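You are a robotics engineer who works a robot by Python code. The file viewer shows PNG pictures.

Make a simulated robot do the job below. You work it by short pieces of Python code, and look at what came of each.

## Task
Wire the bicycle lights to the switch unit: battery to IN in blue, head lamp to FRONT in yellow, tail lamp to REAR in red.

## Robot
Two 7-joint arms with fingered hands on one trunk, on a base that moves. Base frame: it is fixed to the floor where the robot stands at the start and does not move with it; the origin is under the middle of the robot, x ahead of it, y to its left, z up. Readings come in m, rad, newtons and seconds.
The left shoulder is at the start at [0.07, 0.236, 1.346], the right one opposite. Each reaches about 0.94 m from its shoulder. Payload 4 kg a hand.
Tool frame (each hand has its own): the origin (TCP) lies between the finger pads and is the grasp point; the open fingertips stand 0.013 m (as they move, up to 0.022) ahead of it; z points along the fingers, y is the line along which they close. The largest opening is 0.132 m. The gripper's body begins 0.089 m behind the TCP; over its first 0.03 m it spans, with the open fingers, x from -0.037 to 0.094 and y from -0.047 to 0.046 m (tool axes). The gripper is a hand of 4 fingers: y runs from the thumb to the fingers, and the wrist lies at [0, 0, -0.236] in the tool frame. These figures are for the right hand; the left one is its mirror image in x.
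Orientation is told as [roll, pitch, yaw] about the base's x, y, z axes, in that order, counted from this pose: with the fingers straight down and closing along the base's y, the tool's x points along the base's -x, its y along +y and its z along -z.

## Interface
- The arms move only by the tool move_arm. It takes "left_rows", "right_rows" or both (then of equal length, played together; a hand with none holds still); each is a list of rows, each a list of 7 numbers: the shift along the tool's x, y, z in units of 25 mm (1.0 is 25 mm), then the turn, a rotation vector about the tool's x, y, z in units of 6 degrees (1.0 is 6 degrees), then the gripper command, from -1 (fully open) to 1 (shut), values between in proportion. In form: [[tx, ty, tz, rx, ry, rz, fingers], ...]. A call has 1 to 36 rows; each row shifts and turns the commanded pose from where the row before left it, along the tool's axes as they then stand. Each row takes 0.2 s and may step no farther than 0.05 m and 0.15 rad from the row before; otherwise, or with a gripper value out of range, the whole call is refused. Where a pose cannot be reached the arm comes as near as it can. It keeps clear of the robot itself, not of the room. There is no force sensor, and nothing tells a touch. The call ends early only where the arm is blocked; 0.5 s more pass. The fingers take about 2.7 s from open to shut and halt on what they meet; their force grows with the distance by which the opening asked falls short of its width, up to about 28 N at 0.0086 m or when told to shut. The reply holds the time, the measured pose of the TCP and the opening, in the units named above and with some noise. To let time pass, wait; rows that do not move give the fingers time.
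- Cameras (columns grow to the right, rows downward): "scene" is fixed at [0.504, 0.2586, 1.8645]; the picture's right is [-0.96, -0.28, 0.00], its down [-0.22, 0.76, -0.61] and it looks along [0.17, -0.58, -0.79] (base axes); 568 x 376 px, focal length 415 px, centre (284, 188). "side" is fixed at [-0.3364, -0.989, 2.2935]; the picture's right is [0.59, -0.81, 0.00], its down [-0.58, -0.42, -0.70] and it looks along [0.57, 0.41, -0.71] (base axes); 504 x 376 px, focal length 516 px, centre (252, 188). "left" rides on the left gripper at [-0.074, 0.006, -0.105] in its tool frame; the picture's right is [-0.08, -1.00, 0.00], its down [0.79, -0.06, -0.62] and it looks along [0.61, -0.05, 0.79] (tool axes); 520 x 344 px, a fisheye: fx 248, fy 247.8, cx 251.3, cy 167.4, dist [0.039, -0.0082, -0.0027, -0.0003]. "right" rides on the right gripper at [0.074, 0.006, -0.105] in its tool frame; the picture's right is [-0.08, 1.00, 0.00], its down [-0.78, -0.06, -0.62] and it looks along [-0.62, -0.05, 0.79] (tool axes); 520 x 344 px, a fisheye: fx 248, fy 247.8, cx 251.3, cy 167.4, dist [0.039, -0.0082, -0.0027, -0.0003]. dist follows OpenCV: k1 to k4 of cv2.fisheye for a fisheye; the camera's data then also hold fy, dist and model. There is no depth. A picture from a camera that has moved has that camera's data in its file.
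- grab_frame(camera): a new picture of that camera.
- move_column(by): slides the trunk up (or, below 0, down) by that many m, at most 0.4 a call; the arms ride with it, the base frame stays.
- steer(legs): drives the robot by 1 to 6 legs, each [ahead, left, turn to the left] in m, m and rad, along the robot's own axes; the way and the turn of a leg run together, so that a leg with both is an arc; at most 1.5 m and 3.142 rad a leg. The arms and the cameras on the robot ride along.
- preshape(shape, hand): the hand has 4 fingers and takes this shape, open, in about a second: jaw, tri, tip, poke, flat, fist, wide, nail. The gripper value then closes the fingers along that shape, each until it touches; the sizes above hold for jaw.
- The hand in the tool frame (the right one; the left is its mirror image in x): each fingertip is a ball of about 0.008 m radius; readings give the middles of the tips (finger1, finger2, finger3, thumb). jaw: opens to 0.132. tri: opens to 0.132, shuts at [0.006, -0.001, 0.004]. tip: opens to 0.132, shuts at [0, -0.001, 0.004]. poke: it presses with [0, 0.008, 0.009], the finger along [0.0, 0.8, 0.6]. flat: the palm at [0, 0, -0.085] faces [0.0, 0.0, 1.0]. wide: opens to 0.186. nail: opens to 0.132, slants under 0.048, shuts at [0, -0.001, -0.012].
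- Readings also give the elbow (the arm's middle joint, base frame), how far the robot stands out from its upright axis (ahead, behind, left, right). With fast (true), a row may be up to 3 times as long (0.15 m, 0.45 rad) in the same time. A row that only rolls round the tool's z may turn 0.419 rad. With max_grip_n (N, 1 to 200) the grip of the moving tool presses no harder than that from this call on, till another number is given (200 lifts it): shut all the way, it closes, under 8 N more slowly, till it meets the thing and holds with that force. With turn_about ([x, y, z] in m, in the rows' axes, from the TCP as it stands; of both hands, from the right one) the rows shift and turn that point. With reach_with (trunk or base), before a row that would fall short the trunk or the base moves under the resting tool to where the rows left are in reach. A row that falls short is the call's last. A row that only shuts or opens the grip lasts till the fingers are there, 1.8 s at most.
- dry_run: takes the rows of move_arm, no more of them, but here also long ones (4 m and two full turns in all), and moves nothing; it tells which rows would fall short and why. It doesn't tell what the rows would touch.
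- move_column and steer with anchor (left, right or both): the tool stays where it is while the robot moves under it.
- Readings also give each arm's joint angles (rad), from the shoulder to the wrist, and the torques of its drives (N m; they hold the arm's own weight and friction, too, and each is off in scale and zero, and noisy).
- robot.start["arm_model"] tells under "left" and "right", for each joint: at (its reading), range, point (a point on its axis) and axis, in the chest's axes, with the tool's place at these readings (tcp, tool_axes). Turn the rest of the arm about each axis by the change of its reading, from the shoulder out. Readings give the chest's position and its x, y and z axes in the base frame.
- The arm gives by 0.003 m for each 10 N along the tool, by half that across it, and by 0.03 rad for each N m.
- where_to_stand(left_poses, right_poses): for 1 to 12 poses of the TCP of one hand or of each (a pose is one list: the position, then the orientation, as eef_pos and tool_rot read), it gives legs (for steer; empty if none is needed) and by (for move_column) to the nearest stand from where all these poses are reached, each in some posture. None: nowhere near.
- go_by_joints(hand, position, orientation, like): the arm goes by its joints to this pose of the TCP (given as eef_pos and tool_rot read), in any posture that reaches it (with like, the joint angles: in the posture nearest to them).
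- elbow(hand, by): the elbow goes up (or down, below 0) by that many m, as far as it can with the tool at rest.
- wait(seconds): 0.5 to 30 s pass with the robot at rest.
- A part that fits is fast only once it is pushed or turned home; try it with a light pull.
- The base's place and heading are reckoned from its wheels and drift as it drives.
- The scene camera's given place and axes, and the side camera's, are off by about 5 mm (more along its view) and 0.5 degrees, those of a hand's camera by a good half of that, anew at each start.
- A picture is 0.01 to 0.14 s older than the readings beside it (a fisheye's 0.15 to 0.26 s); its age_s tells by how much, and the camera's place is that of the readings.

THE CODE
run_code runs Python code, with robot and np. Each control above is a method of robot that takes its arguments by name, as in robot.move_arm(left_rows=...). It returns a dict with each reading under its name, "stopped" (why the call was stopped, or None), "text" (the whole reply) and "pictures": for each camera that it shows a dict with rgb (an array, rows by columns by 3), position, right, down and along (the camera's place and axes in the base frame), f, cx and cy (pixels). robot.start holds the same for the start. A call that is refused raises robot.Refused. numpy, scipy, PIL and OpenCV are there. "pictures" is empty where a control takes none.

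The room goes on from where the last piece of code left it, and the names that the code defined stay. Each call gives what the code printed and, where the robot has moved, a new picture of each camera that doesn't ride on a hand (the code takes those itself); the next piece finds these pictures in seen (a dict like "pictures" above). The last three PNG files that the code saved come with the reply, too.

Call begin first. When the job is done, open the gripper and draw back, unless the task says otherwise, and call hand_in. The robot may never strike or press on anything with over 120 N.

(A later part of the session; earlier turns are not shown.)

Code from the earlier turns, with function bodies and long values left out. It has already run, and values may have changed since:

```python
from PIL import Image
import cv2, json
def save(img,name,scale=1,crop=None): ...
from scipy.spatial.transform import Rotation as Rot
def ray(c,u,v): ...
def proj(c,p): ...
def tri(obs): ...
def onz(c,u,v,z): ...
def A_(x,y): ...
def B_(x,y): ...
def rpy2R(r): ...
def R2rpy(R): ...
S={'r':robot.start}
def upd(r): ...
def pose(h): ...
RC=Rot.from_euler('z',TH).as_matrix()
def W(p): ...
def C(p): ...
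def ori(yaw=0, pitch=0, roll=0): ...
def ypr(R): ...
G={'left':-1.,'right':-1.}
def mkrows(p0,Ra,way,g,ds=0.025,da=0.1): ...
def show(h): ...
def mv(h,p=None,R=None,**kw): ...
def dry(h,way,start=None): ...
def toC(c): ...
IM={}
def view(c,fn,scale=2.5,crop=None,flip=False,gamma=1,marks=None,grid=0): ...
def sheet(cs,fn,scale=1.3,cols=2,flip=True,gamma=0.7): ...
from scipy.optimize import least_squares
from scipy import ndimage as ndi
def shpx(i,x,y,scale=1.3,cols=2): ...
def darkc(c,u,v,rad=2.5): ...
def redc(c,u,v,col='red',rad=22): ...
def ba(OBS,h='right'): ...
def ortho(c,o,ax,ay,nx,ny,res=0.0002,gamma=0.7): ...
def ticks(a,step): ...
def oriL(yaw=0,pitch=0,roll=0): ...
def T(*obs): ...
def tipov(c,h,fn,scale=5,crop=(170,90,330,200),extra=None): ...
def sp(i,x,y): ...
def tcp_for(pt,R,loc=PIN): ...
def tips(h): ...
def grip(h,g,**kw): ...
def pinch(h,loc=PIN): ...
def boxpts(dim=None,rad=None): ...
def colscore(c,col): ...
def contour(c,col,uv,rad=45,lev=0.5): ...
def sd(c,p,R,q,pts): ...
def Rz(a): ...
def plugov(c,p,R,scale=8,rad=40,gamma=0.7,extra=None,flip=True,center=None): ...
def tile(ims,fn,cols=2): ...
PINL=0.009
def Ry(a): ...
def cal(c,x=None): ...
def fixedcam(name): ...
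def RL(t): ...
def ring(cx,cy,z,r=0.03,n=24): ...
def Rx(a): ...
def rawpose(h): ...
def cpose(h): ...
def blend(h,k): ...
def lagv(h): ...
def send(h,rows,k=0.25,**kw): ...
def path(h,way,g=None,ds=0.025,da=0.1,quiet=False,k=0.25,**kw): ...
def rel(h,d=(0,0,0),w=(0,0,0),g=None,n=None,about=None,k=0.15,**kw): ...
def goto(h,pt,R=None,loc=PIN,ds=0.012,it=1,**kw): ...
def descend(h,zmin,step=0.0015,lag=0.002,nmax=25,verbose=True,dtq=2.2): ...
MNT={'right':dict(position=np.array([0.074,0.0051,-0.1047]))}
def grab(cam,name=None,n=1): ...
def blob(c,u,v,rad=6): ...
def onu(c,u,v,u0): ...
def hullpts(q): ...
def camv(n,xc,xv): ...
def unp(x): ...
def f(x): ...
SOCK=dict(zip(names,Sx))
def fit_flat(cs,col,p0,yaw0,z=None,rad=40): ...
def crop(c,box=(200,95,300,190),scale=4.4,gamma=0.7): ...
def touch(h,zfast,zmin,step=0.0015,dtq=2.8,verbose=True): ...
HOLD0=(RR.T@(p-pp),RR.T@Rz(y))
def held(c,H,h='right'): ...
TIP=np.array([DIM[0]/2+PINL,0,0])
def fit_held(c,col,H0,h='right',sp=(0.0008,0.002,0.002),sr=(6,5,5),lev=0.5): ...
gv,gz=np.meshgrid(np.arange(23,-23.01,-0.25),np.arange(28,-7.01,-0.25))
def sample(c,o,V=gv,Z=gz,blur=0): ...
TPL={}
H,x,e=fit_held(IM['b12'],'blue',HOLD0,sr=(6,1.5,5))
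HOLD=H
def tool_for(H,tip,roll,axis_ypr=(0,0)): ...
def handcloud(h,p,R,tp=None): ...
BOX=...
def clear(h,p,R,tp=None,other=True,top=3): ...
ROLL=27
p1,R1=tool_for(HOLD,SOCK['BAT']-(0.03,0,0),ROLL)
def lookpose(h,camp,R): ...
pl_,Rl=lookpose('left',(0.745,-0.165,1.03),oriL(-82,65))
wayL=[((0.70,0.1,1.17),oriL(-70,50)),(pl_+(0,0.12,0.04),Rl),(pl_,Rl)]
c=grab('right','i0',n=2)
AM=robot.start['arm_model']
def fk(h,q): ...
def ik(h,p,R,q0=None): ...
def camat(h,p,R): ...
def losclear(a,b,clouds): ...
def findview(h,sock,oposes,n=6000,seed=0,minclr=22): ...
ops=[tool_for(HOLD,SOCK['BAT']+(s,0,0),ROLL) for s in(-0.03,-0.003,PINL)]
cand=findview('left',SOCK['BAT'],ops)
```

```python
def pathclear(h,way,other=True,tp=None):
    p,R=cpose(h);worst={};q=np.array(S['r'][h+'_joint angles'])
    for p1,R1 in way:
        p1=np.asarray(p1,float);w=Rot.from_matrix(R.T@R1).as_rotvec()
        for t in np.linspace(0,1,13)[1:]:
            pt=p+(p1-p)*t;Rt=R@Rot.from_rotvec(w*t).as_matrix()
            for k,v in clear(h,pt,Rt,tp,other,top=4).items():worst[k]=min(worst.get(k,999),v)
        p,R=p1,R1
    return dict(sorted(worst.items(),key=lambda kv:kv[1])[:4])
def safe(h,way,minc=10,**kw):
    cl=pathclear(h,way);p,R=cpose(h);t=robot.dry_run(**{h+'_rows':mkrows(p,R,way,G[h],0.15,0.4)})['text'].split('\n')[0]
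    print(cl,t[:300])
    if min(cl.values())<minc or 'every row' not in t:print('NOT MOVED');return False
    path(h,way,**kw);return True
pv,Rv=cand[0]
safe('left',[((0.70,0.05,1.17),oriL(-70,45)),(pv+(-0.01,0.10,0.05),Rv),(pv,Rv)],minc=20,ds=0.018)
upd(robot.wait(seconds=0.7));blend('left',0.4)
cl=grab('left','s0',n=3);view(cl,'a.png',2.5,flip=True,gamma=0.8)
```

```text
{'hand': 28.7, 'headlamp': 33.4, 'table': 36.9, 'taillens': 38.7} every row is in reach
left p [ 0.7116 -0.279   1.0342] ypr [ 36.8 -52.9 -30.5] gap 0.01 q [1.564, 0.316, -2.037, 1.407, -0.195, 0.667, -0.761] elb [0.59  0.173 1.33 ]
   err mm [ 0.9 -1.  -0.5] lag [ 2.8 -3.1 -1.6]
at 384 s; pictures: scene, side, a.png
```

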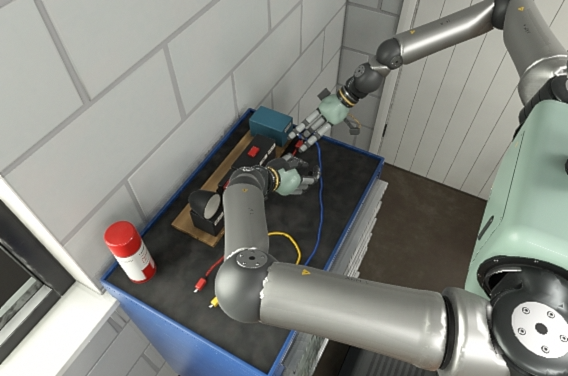

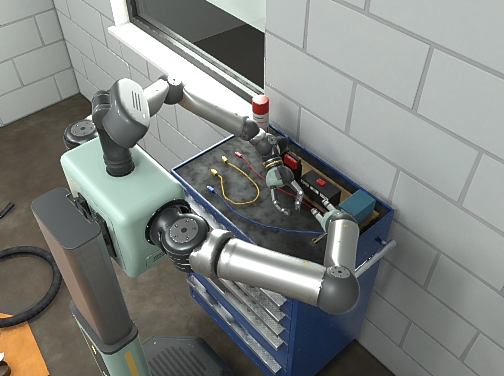

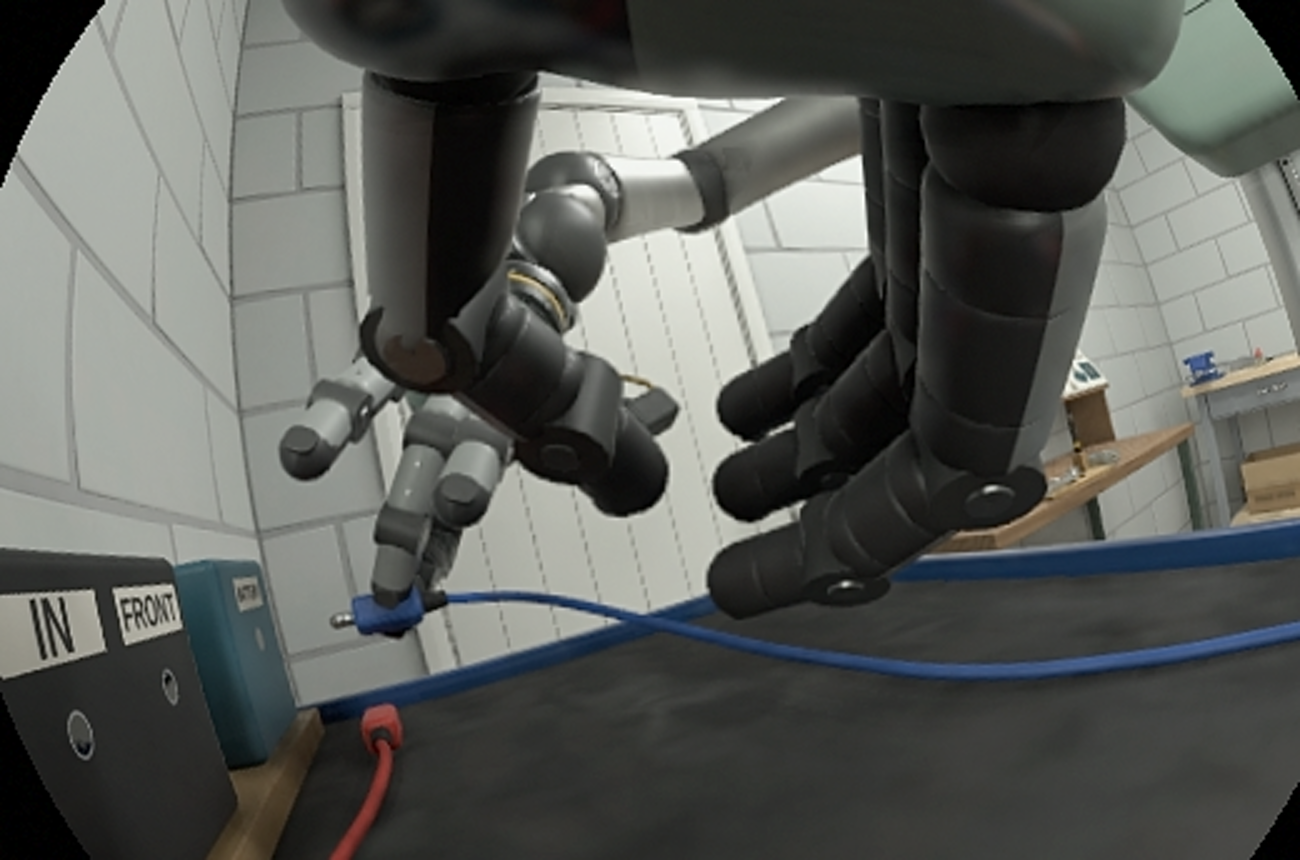

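```python
def fit_face(c,k,o0=None,zmin=7,verbose=False):
    c=cal(c);o0=SOCK[k] if o0 is None else o0
    m=(gz>=zmin)&(gz<=25.5)&(np.abs(gv)<=21);m&=(np.indices(gv.shape).sum(0)%2==0)&(np.indices(gv.shape)[0]%2==0)
    V=gv[m];Z=gz[m];x=np.zeros(4)
    for bl in(2.5,1.2,0.5):
        T_=ndi.gaussian_filter(TPL[k],bl*2.2)[m];g=ndi.spline_filter(ndi.gaussian_filter(c['rgb'].astype(float).mean(2),bl))
        A=np.c_[T_,np.ones_like(T_),V/20]
        def f(x):
            uv=proj(c,o0+x[:3]+np.stack([0*V,V-x[3]*Z,Z+x[3]*V],-1)/1000)
            I=ndi.map_coordinates(g,[uv[:,1],uv[:,0]],order=3,mode='nearest',prefilter=False)
            co=np.linalg.lstsq(A,I,rcond=None)[0];return np.r_[(I-A@co)/abs(co[0]),x[3]/0.005*25,x[0]/0.003*25]
        s=least_squares(f,x,x_scale=[.001,.001,.001,.01],loss='soft_l1',f_scale=8);x=s.x
    if verbose:print('face',x*1000,np.abs(s.fun).mean())
    return o0+x[:3]
def side(cl,o,fn=None,res=0.00008,nx=800,ny=420,du=-0.02,marks=()):
    a=ortho(cl,np.asarray(o)+(du,0,0),(-1,0,0),(0,0,-1),nx,ny,res,gamma=0.7).copy()
    for i in range(-20,21):
        for j in range(-10,11):
            x=(nx-1)/2+(du+0.005*i)/res;y=(ny-1)/2+0.005*j/res
            if 0<=x<nx and 0<=y<ny:cv2.circle(a,(int(round(x)),int(round(y))),2 if i==0 and j==0 else 1,(0,255,0),-1)
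    if fn:Image.fromarray(a).save(fn)
    return a
def ringpts(o,r=0.00275): t=np.linspace(0,2*np.pi,24);return np.asarray(o)+np.c_[0*t,np.cos(t),np.sin(t)]*r
def look(k,col,h='right',n=2,wait=0.5):
    global HOLD
    if wait:upd(robot.wait(seconds=wait))
    c=grab(h,n=n);o=fit_face(c,k);p,R=held(c,HOLD,h);tip=p+R@TIP
    print('tip-socket mm',((tip-o)*1000).round(2),'socket off',((o-SOCK[k])*1000).round(1),'lag',lagv(h).round(1),'tq',S['r'][h+'_joint torques'][:4])
    return c,o,tip-o
c,o,d=look('BAT','blue')
print(fit_held(c,'blue',HOLD,sr=(6,1.5,5))[1:])
rel('right',(-0.008-d[0],-d[1],-d[2]),n=4)
c,o,d=look('BAT','blue');cl=grab('left','s1',n=3)
side(cl,SOCK['BAT'],'a.png',res=0.00006,nx=1200,ny=800)
tile([plugov(c,*held(c,HOLD),scale=9,rad=50,extra=[ringpts(o),ringpts(o,0.0045)],center=o)],'b.png',1)
```

```text
tip-socket mm [-29.4   -2.55   0.29] socket off [-0.6  2.2 -0.5] lag [-0.  -2.   0.3] tq [20.98, -1.98, 11.41, 0.62]
(array([-0.462 ,  0.5316,  0.8816,  1.9658, -1.3728,  4.0993]), np.float64(8.735475253746511))
tip-socket mm [-9.47  1.27  0.22] socket off [ 0.7  1.1 -0.6] lag [-0.8 -1.8  0.8] tq [22.09, -1.59, 11.32, 0.36]
at 387 s; pictures: scene, side, a.png, b.png
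```

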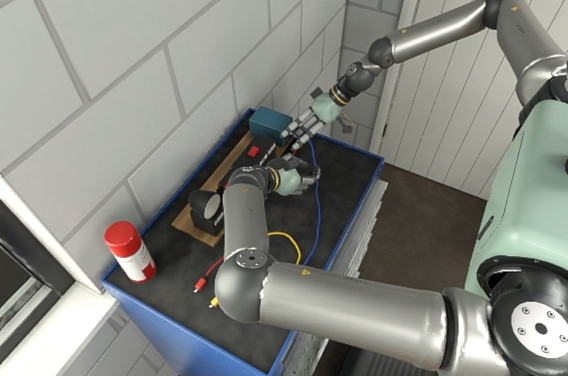

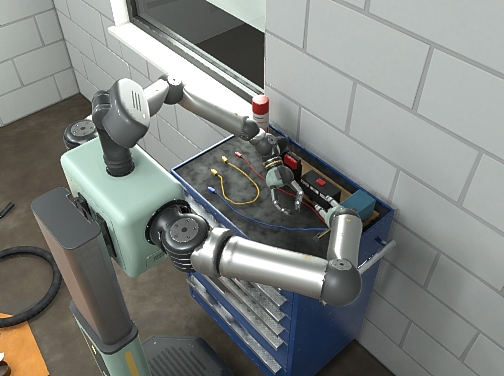

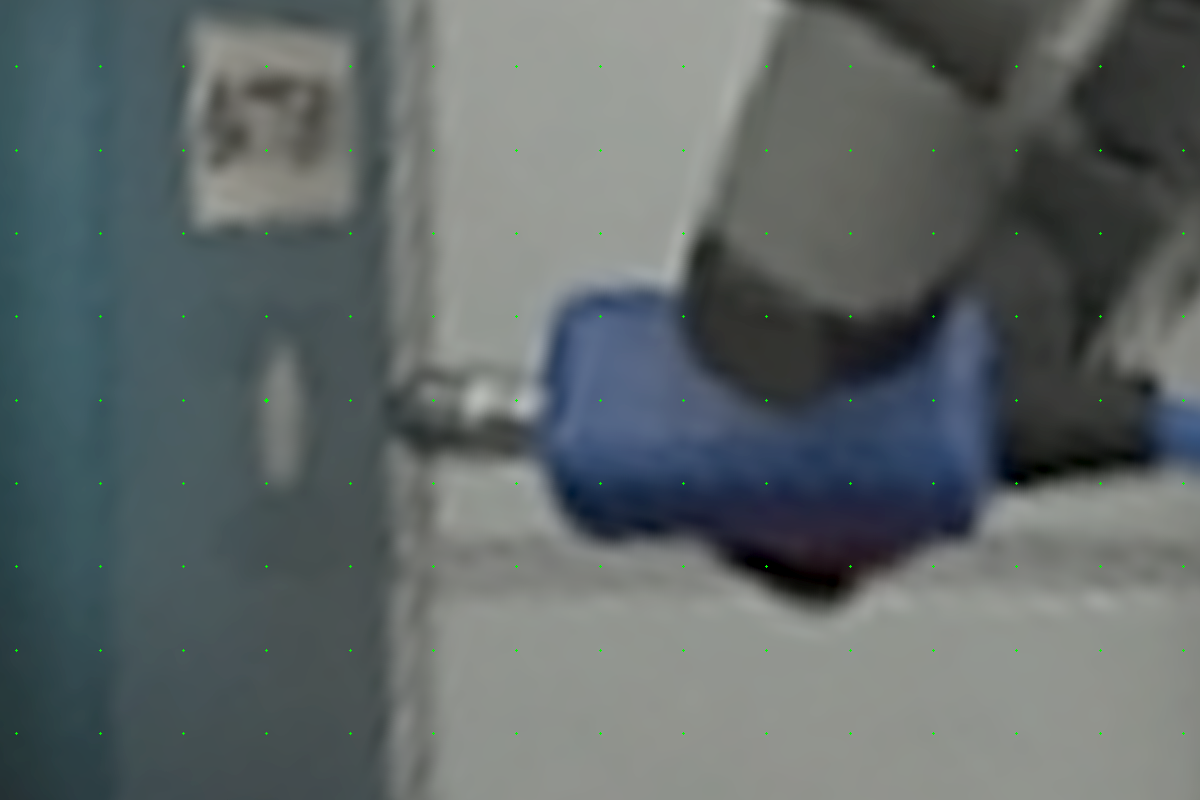

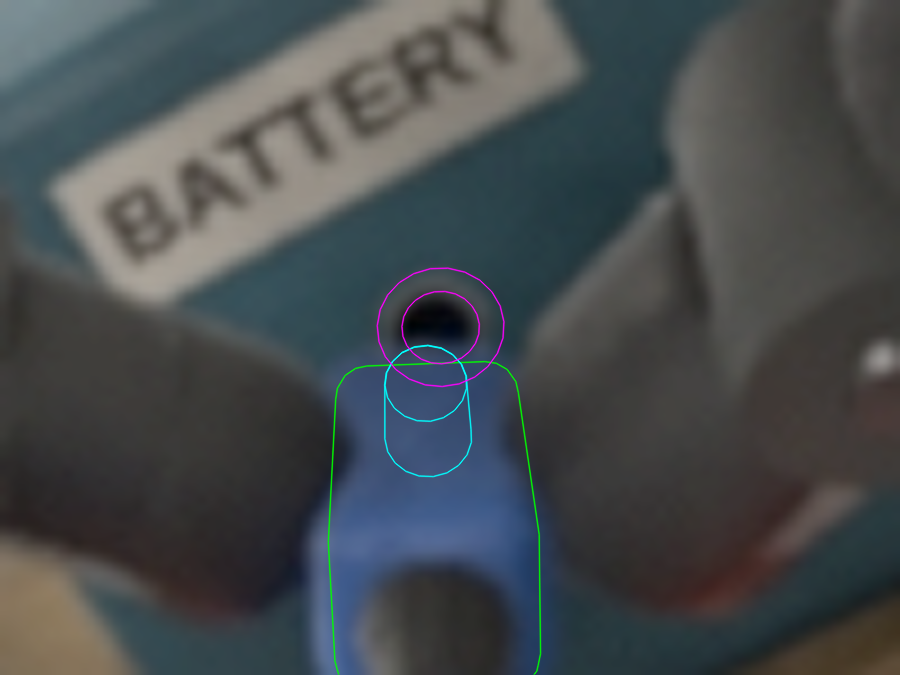

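```python
def both(k,col,h='right',fn='a.png'):
    c,o,d=look(k,col,h);cl=grab('left' if h=='right' else 'right',n=2)
    a=side(cl,SOCK[k],res=0.00008,nx=720,ny=540,du=-0.018)
    b=plugov(c,*held(c,HOLD,h),scale=9,rad=40,extra=[ringpts(o),ringpts(o,0.0045)],center=o)
    return d,[a,b]
rel('right',(0.0045,-0.0013,-0.0003),n=2)
d,im=both('BAT','blue');tile(im,'a.png')
```

```text
tip-socket mm [-6.42  0.05 -0.31] socket off [ 2.   0.9 -0.4] lag [-1.2 -0.4 -0.1] tq [22.88, -1.97, 11.34, 0.28]
at 388 s; pictures: scene, side, a.png
```

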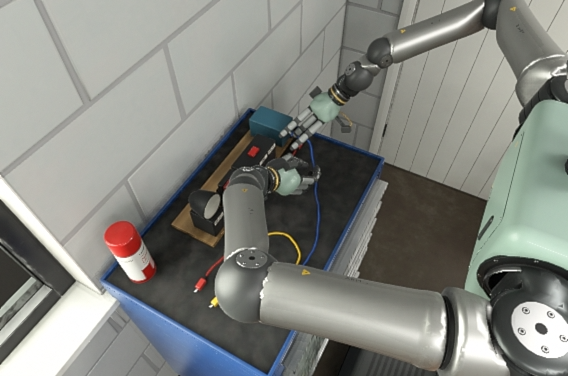

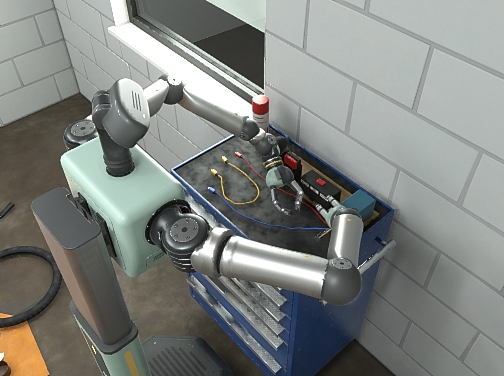

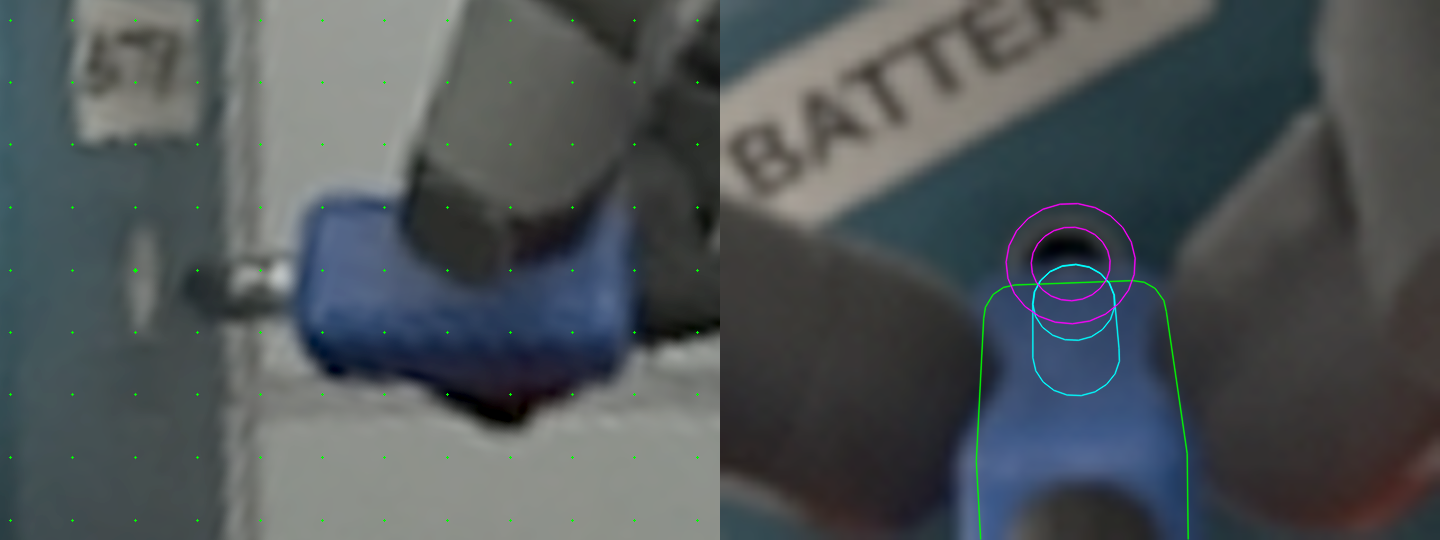

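```python
rel('right',(0.003,0.0003,0.0004),n=2,k=0);d,im1=both('BAT','blue')
rel('right',(0.003,0,0),n=2,k=0);d,im2=both('BAT','blue');tile(im1+im2,'a.png')
```

```text
tip-socket mm [-2.63  0.28 -0.15] socket off [ 1.2  1.  -0.2] lag [ 0.6 -0.9  0.5] tq [23.08, -2.15, 11.83, 0.19]
tip-socket mm [-1.1  -0.17  0.16] socket off [ 2.7  1.5 -0.5] lag [ 0.  -0.9  0.7] tq [24.38, -2.49, 12.53, -0.31]
at 391 s; pictures: scene, side, a.png
```

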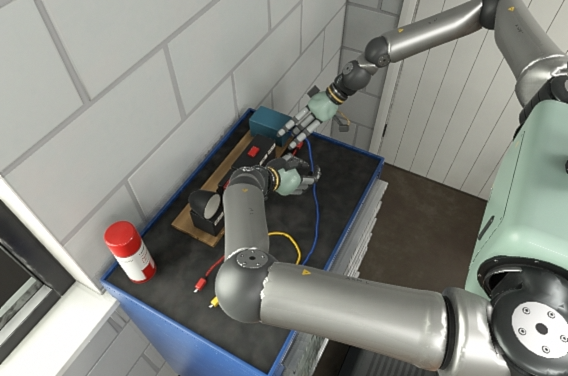

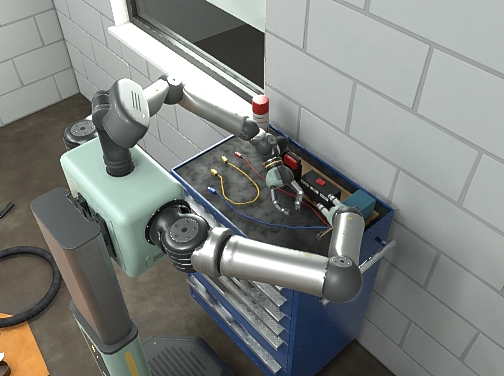

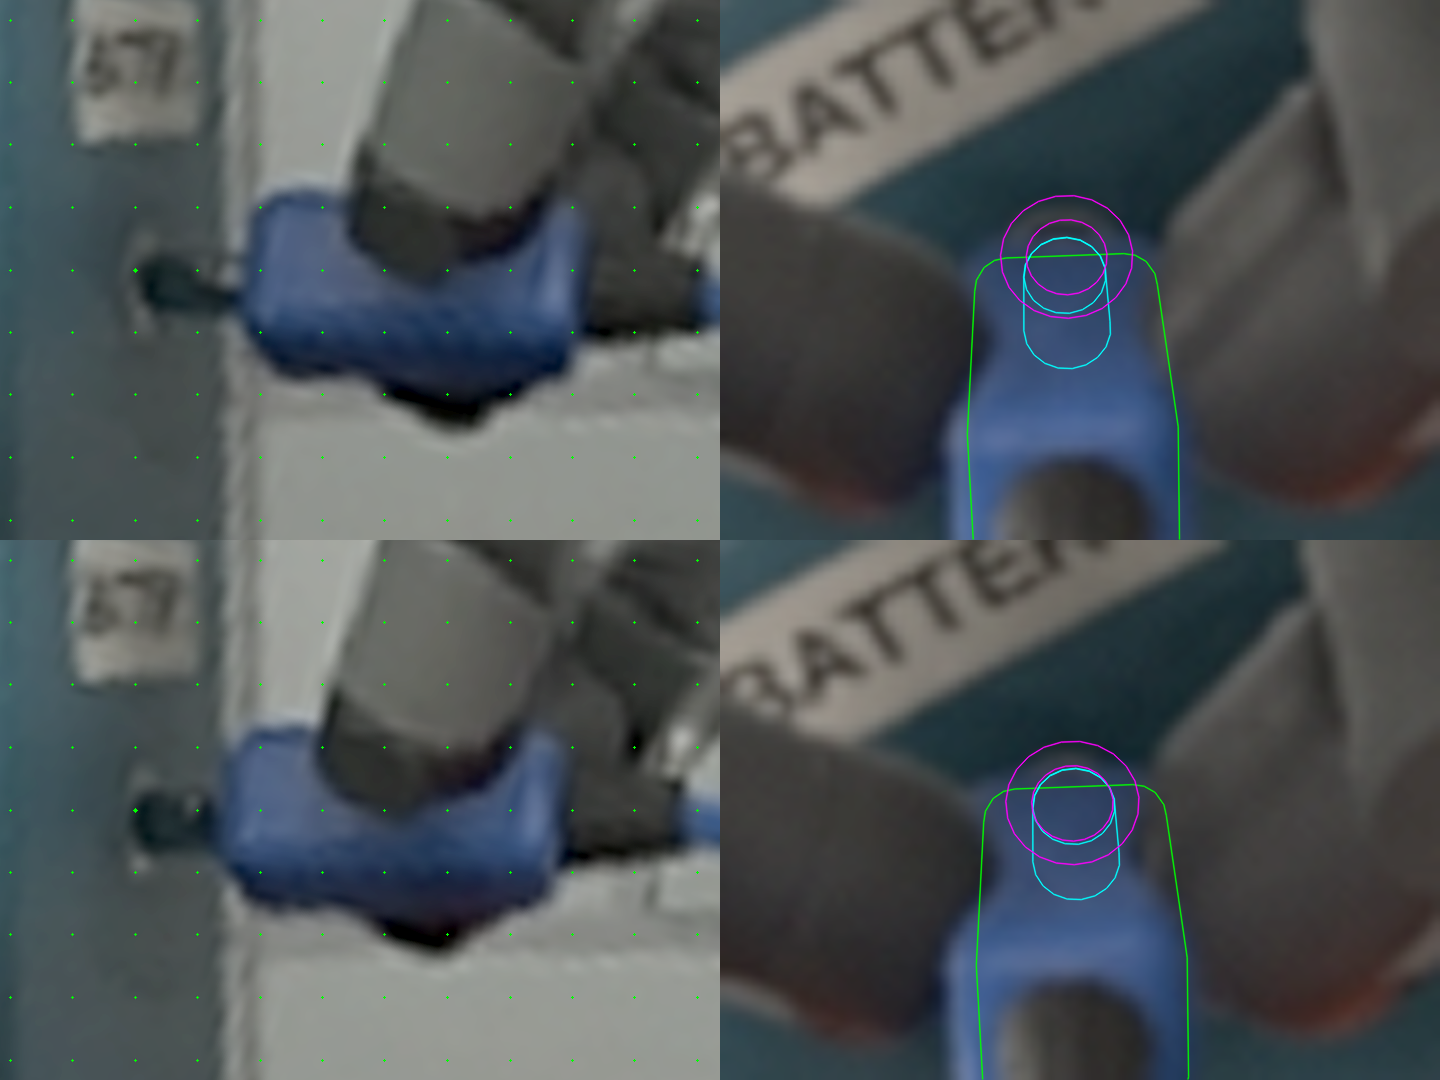

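```python
rel('right',(0.003,0,0),n=2,k=0);d,im1=both('BAT','blue')
rel('right',(0.003,0,0),n=2,k=0);d,im2=both('BAT','blue');tile(im1+im2,'a.png');print(S['r']['right_fingertips'])
```

```text
tip-socket mm [-0.37 -0.56  0.39] socket off [ 4.9  1.8 -0.7] lag [-1.4 -1.8  0.8] tq [25.25, -2.2, 13.05, -0.9]
tip-socket mm [ 1.01 -0.18 -0.11] socket off [ 6.6  1.5 -0.2] lag [-4.9 -0.9  0.5] tq [26.28, -2.65, 14.23, -1.68]
[[0.0227, 0.0781, 0.0043], [0.0002, 0.0104, 0.0034], [-0.0227, 0.0781, 0.0042], [0.0, -0.013, 0.002]]
at 393 s; pictures: scene, side, a.png
```

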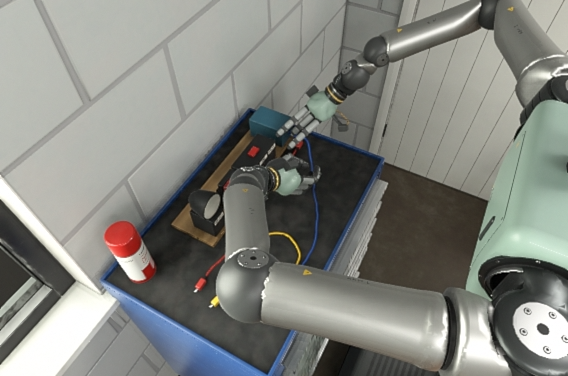

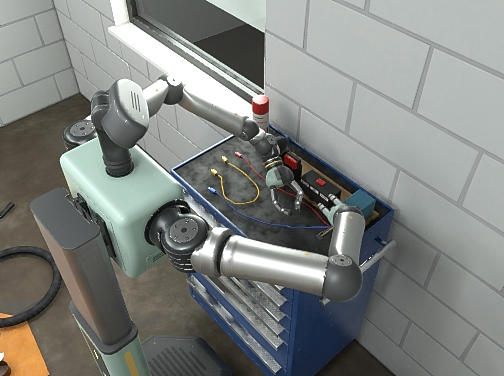

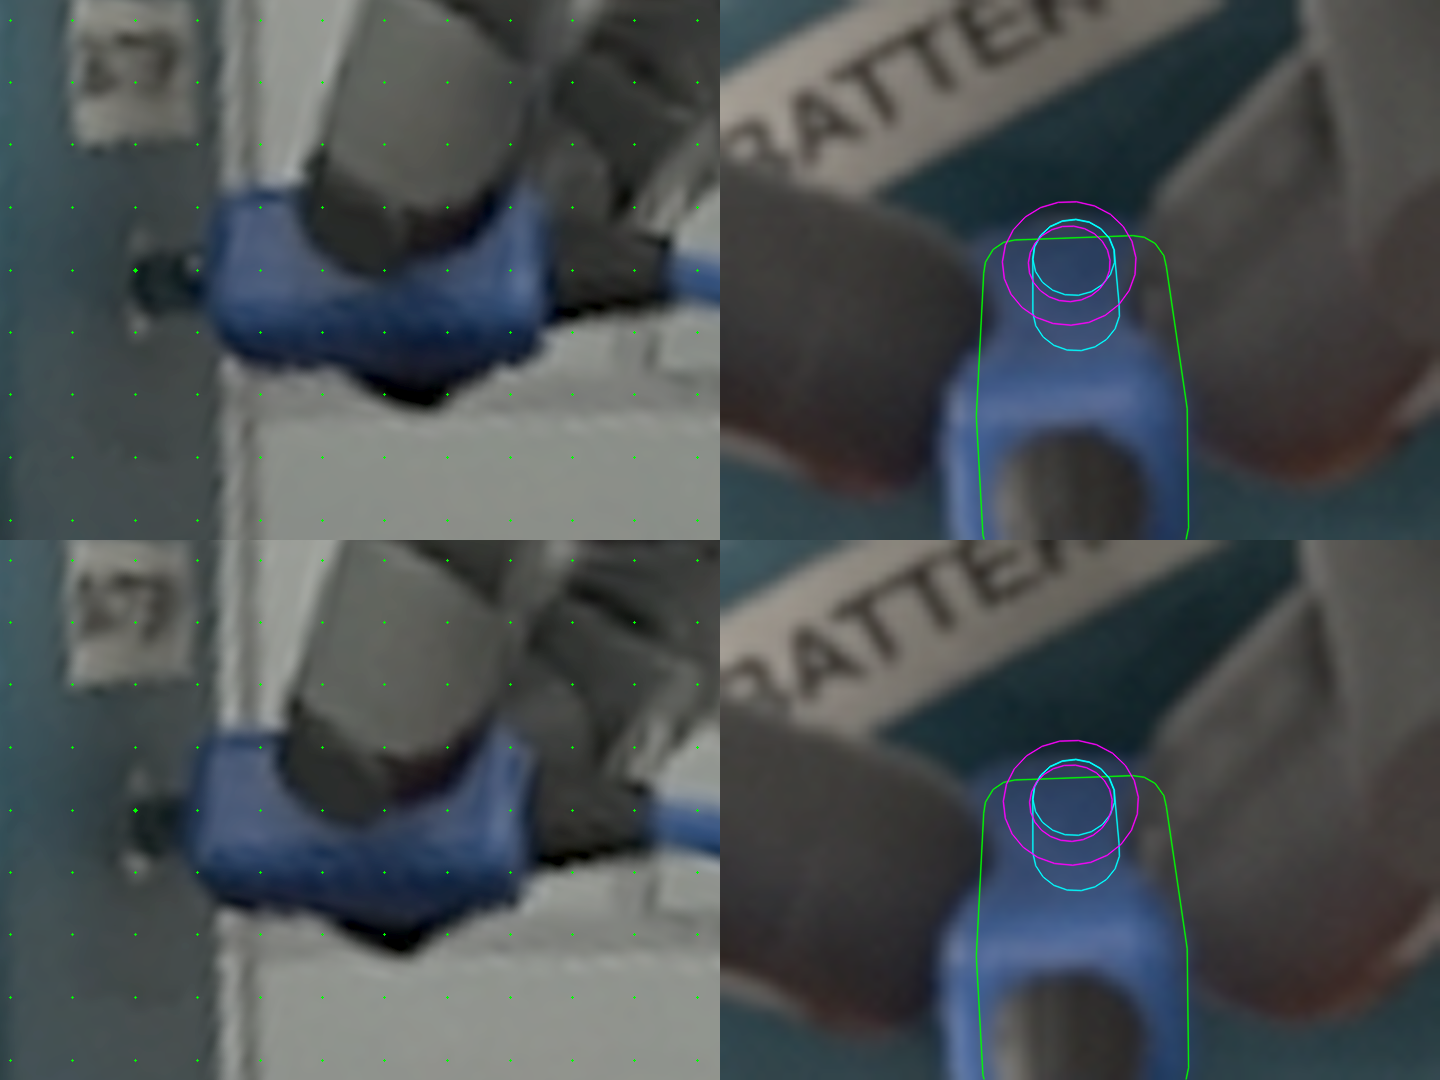

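```python
rel('right',(0.002,0,-0.0012),n=2,k=0);d,im1=both('BAT','blue')
rel('right',(0.002,0,0),n=2,k=0);d,im2=both('BAT','blue');tile(im1+im2,'a.png');print(S['r']['right_fingertips'])
```

```text
tip-socket mm [ 1.61 -0.05 -0.81] socket off [ 8.   1.3 -0.7] lag [-4.6 -0.1 -0.4] tq [26.5, -2.49, 14.18, -2.32]
tip-socket mm [ 2.28  0.31 -1.45] socket off [ 9.3  1.  -0.1] lag [-7.3 -0.3  0.6] tq [27.04, -3.01, 14.74, -2.46]
[[0.0235, 0.0784, 0.0022], [0.0002, 0.0104, 0.0034], [-0.0227, 0.0781, 0.0042], [0.0, -0.013, 0.002]]
at 396 s; pictures: scene, side, a.png
```

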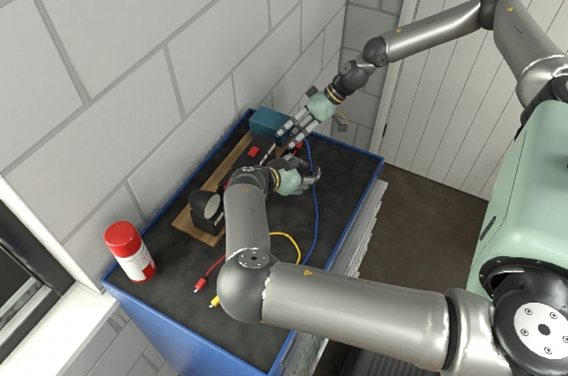

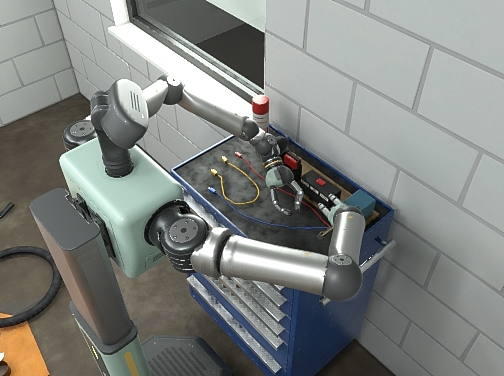

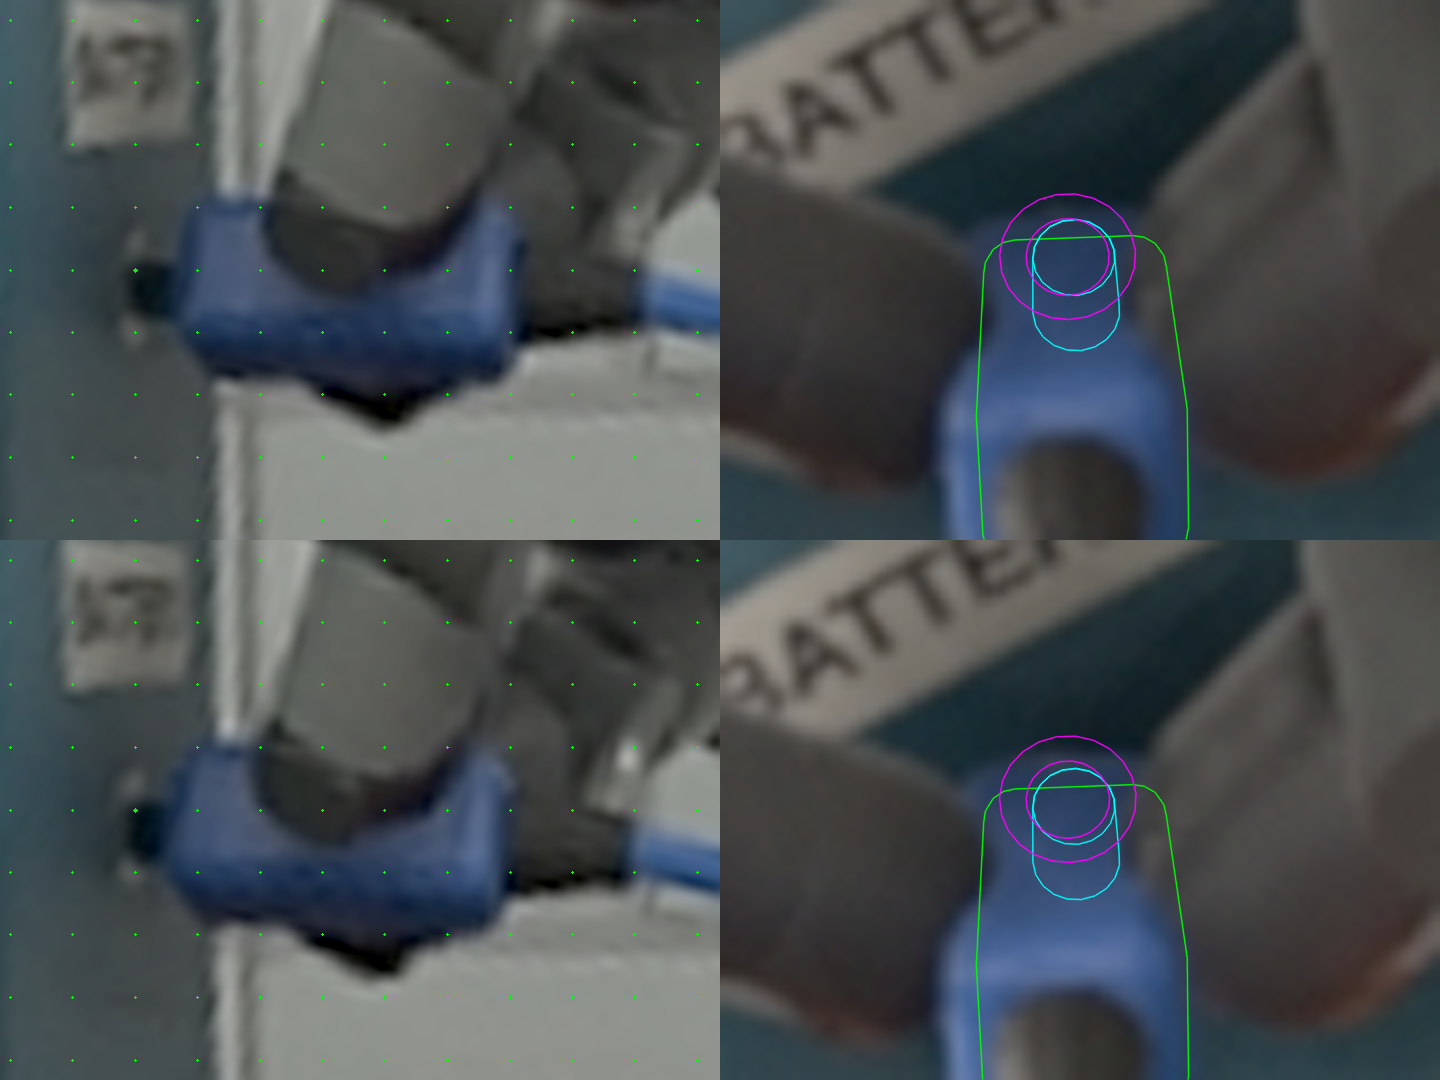

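```python
rel('right',(0.0025,0,0.0003),n=2,k=0);d,im1=both('BAT','blue')
rel('right',(0.0025,0,0),n=2,k=0);d,im2=both('BAT','blue');tile(im1+im2,'a.png');print(S['r']['right_fingertips'])
```

```text
tip-socket mm [ 5.61 -0.39 -0.34] socket off [ 8.5  1.7 -0.9] lag [-5.6 -0.6  0.3] tq [27.02, -2.2, 14.32, -3.02]
tip-socket mm [ 5.6  -0.23 -0.38] socket off [11.   1.5 -0.9] lag [-7.7 -0.3  0.2] tq [27.7, -3.12, 15.14, -4.02]
[[0.0235, 0.0784, 0.0022], [0.0002, 0.0104, 0.0034], [-0.0227, 0.0781, 0.0042], [0.0, -0.013, 0.002]]
at 398 s; pictures: scene, side, a.png
```

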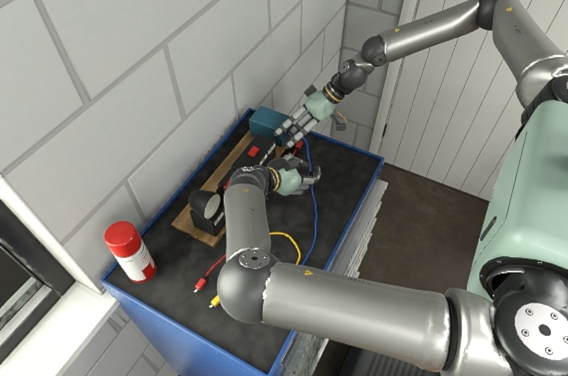

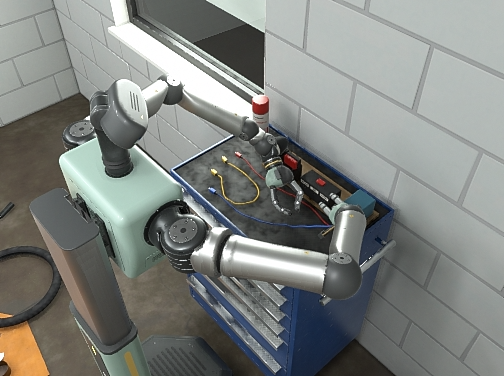

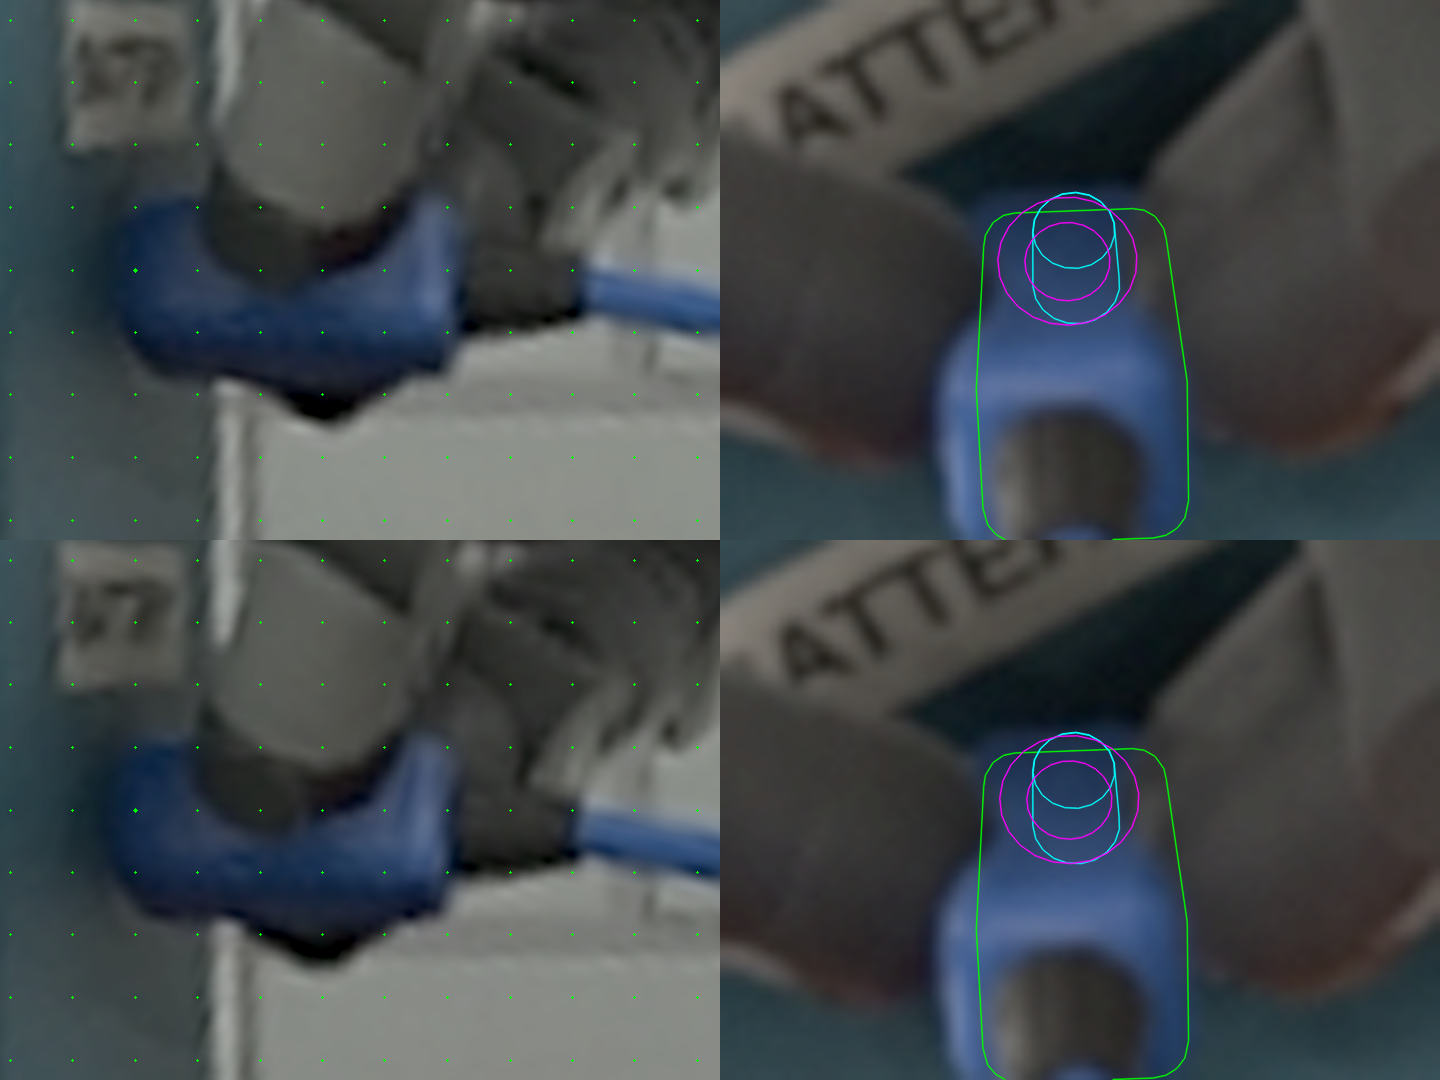

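```python
rel('right',(-0.009,0,0),n=4,k=0);d,im1=both('BAT','blue')
rel('right',(-0.002,0,0),n=2,k=0);d,im2=both('BAT','blue');tile(im1+im2,'a.png');print(S['r']['right_fingertips'])
```

```text
tip-socket mm [ 4.87 -0.07  0.01] socket off [ 2.7  1.4 -1.3] lag [ 0.3 -0.1  0.5] tq [23.04, -2.05, 12.14, 0.71]
tip-socket mm [ 4.14  0.06 -0.08] socket off [ 1.4  1.2 -1.2] lag [ 2.2 -0.7  0.1] tq [20.24, -2.27, 9.72, 0.99]
[[0.0233, 0.0772, 0.0034], [0.0006, 0.0098, 0.0028], [-0.0228, 0.0777, 0.0044], [0.0001, -0.0134, 0.0033]]
at 401 s; pictures: scene, side, a.png
```

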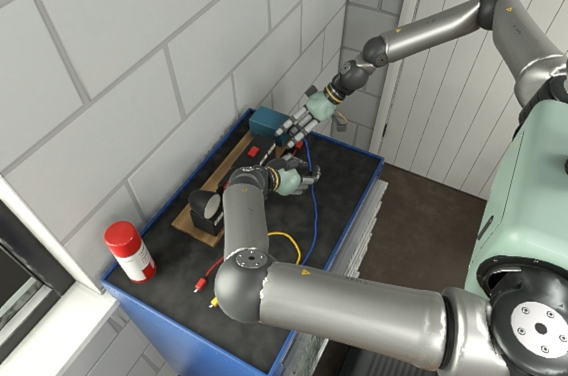

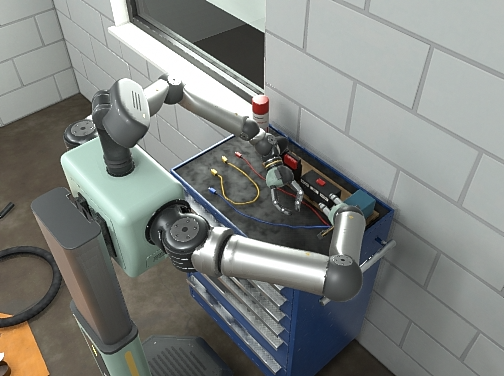

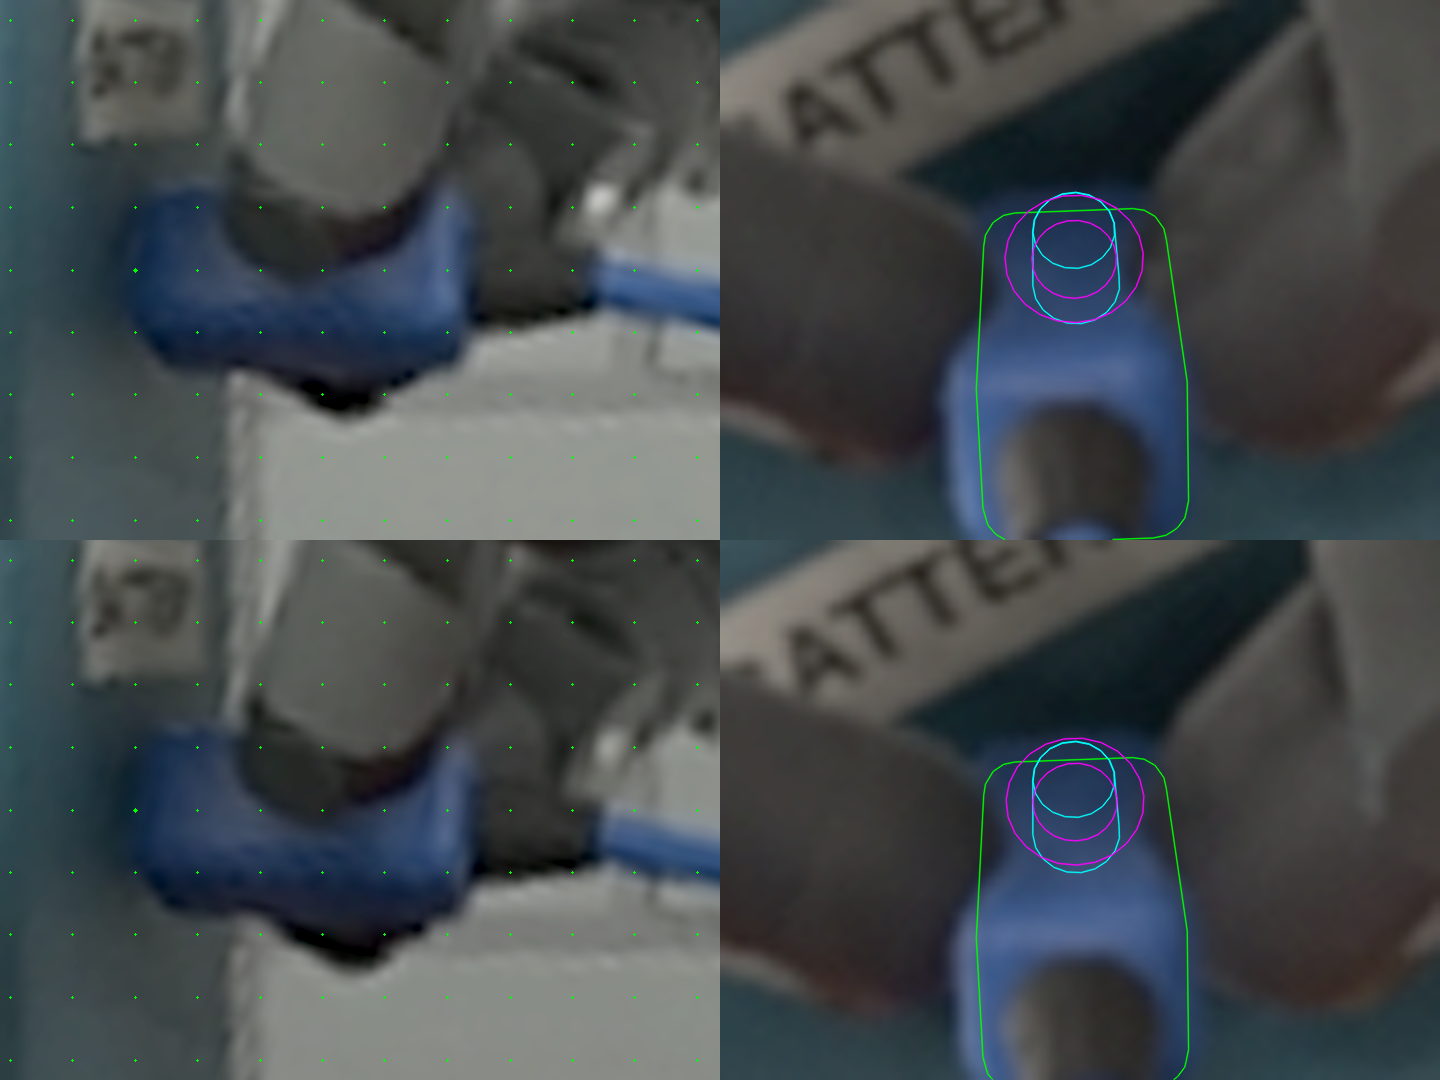

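```python
def release(h,g=0.62,back=0.035):
    grip(h,0.76);grip(h,g);upd(robot.wait(seconds=0.6));p,R=cpose(h)
    rel(h,-R[:,2]*0.012,n=3,k=0.1);rel(h,-R[:,2]*(back-0.012)+(-0.008,0,0.004),n=3,k=0.3)
rel('right',(0.0017,0,0),k=0)
release('right');upd(robot.wait(seconds=1))
cl=grab('left',n=2);side(cl,SOCK['BAT'],'a.png',res=0.0001,nx=900,ny=600)
c=grab('right',n=2);view(c,'b.png',2.5,flip=True,gamma=0.7)
```

```text
at 407 s; pictures: scene, side, a.png, b.png
```

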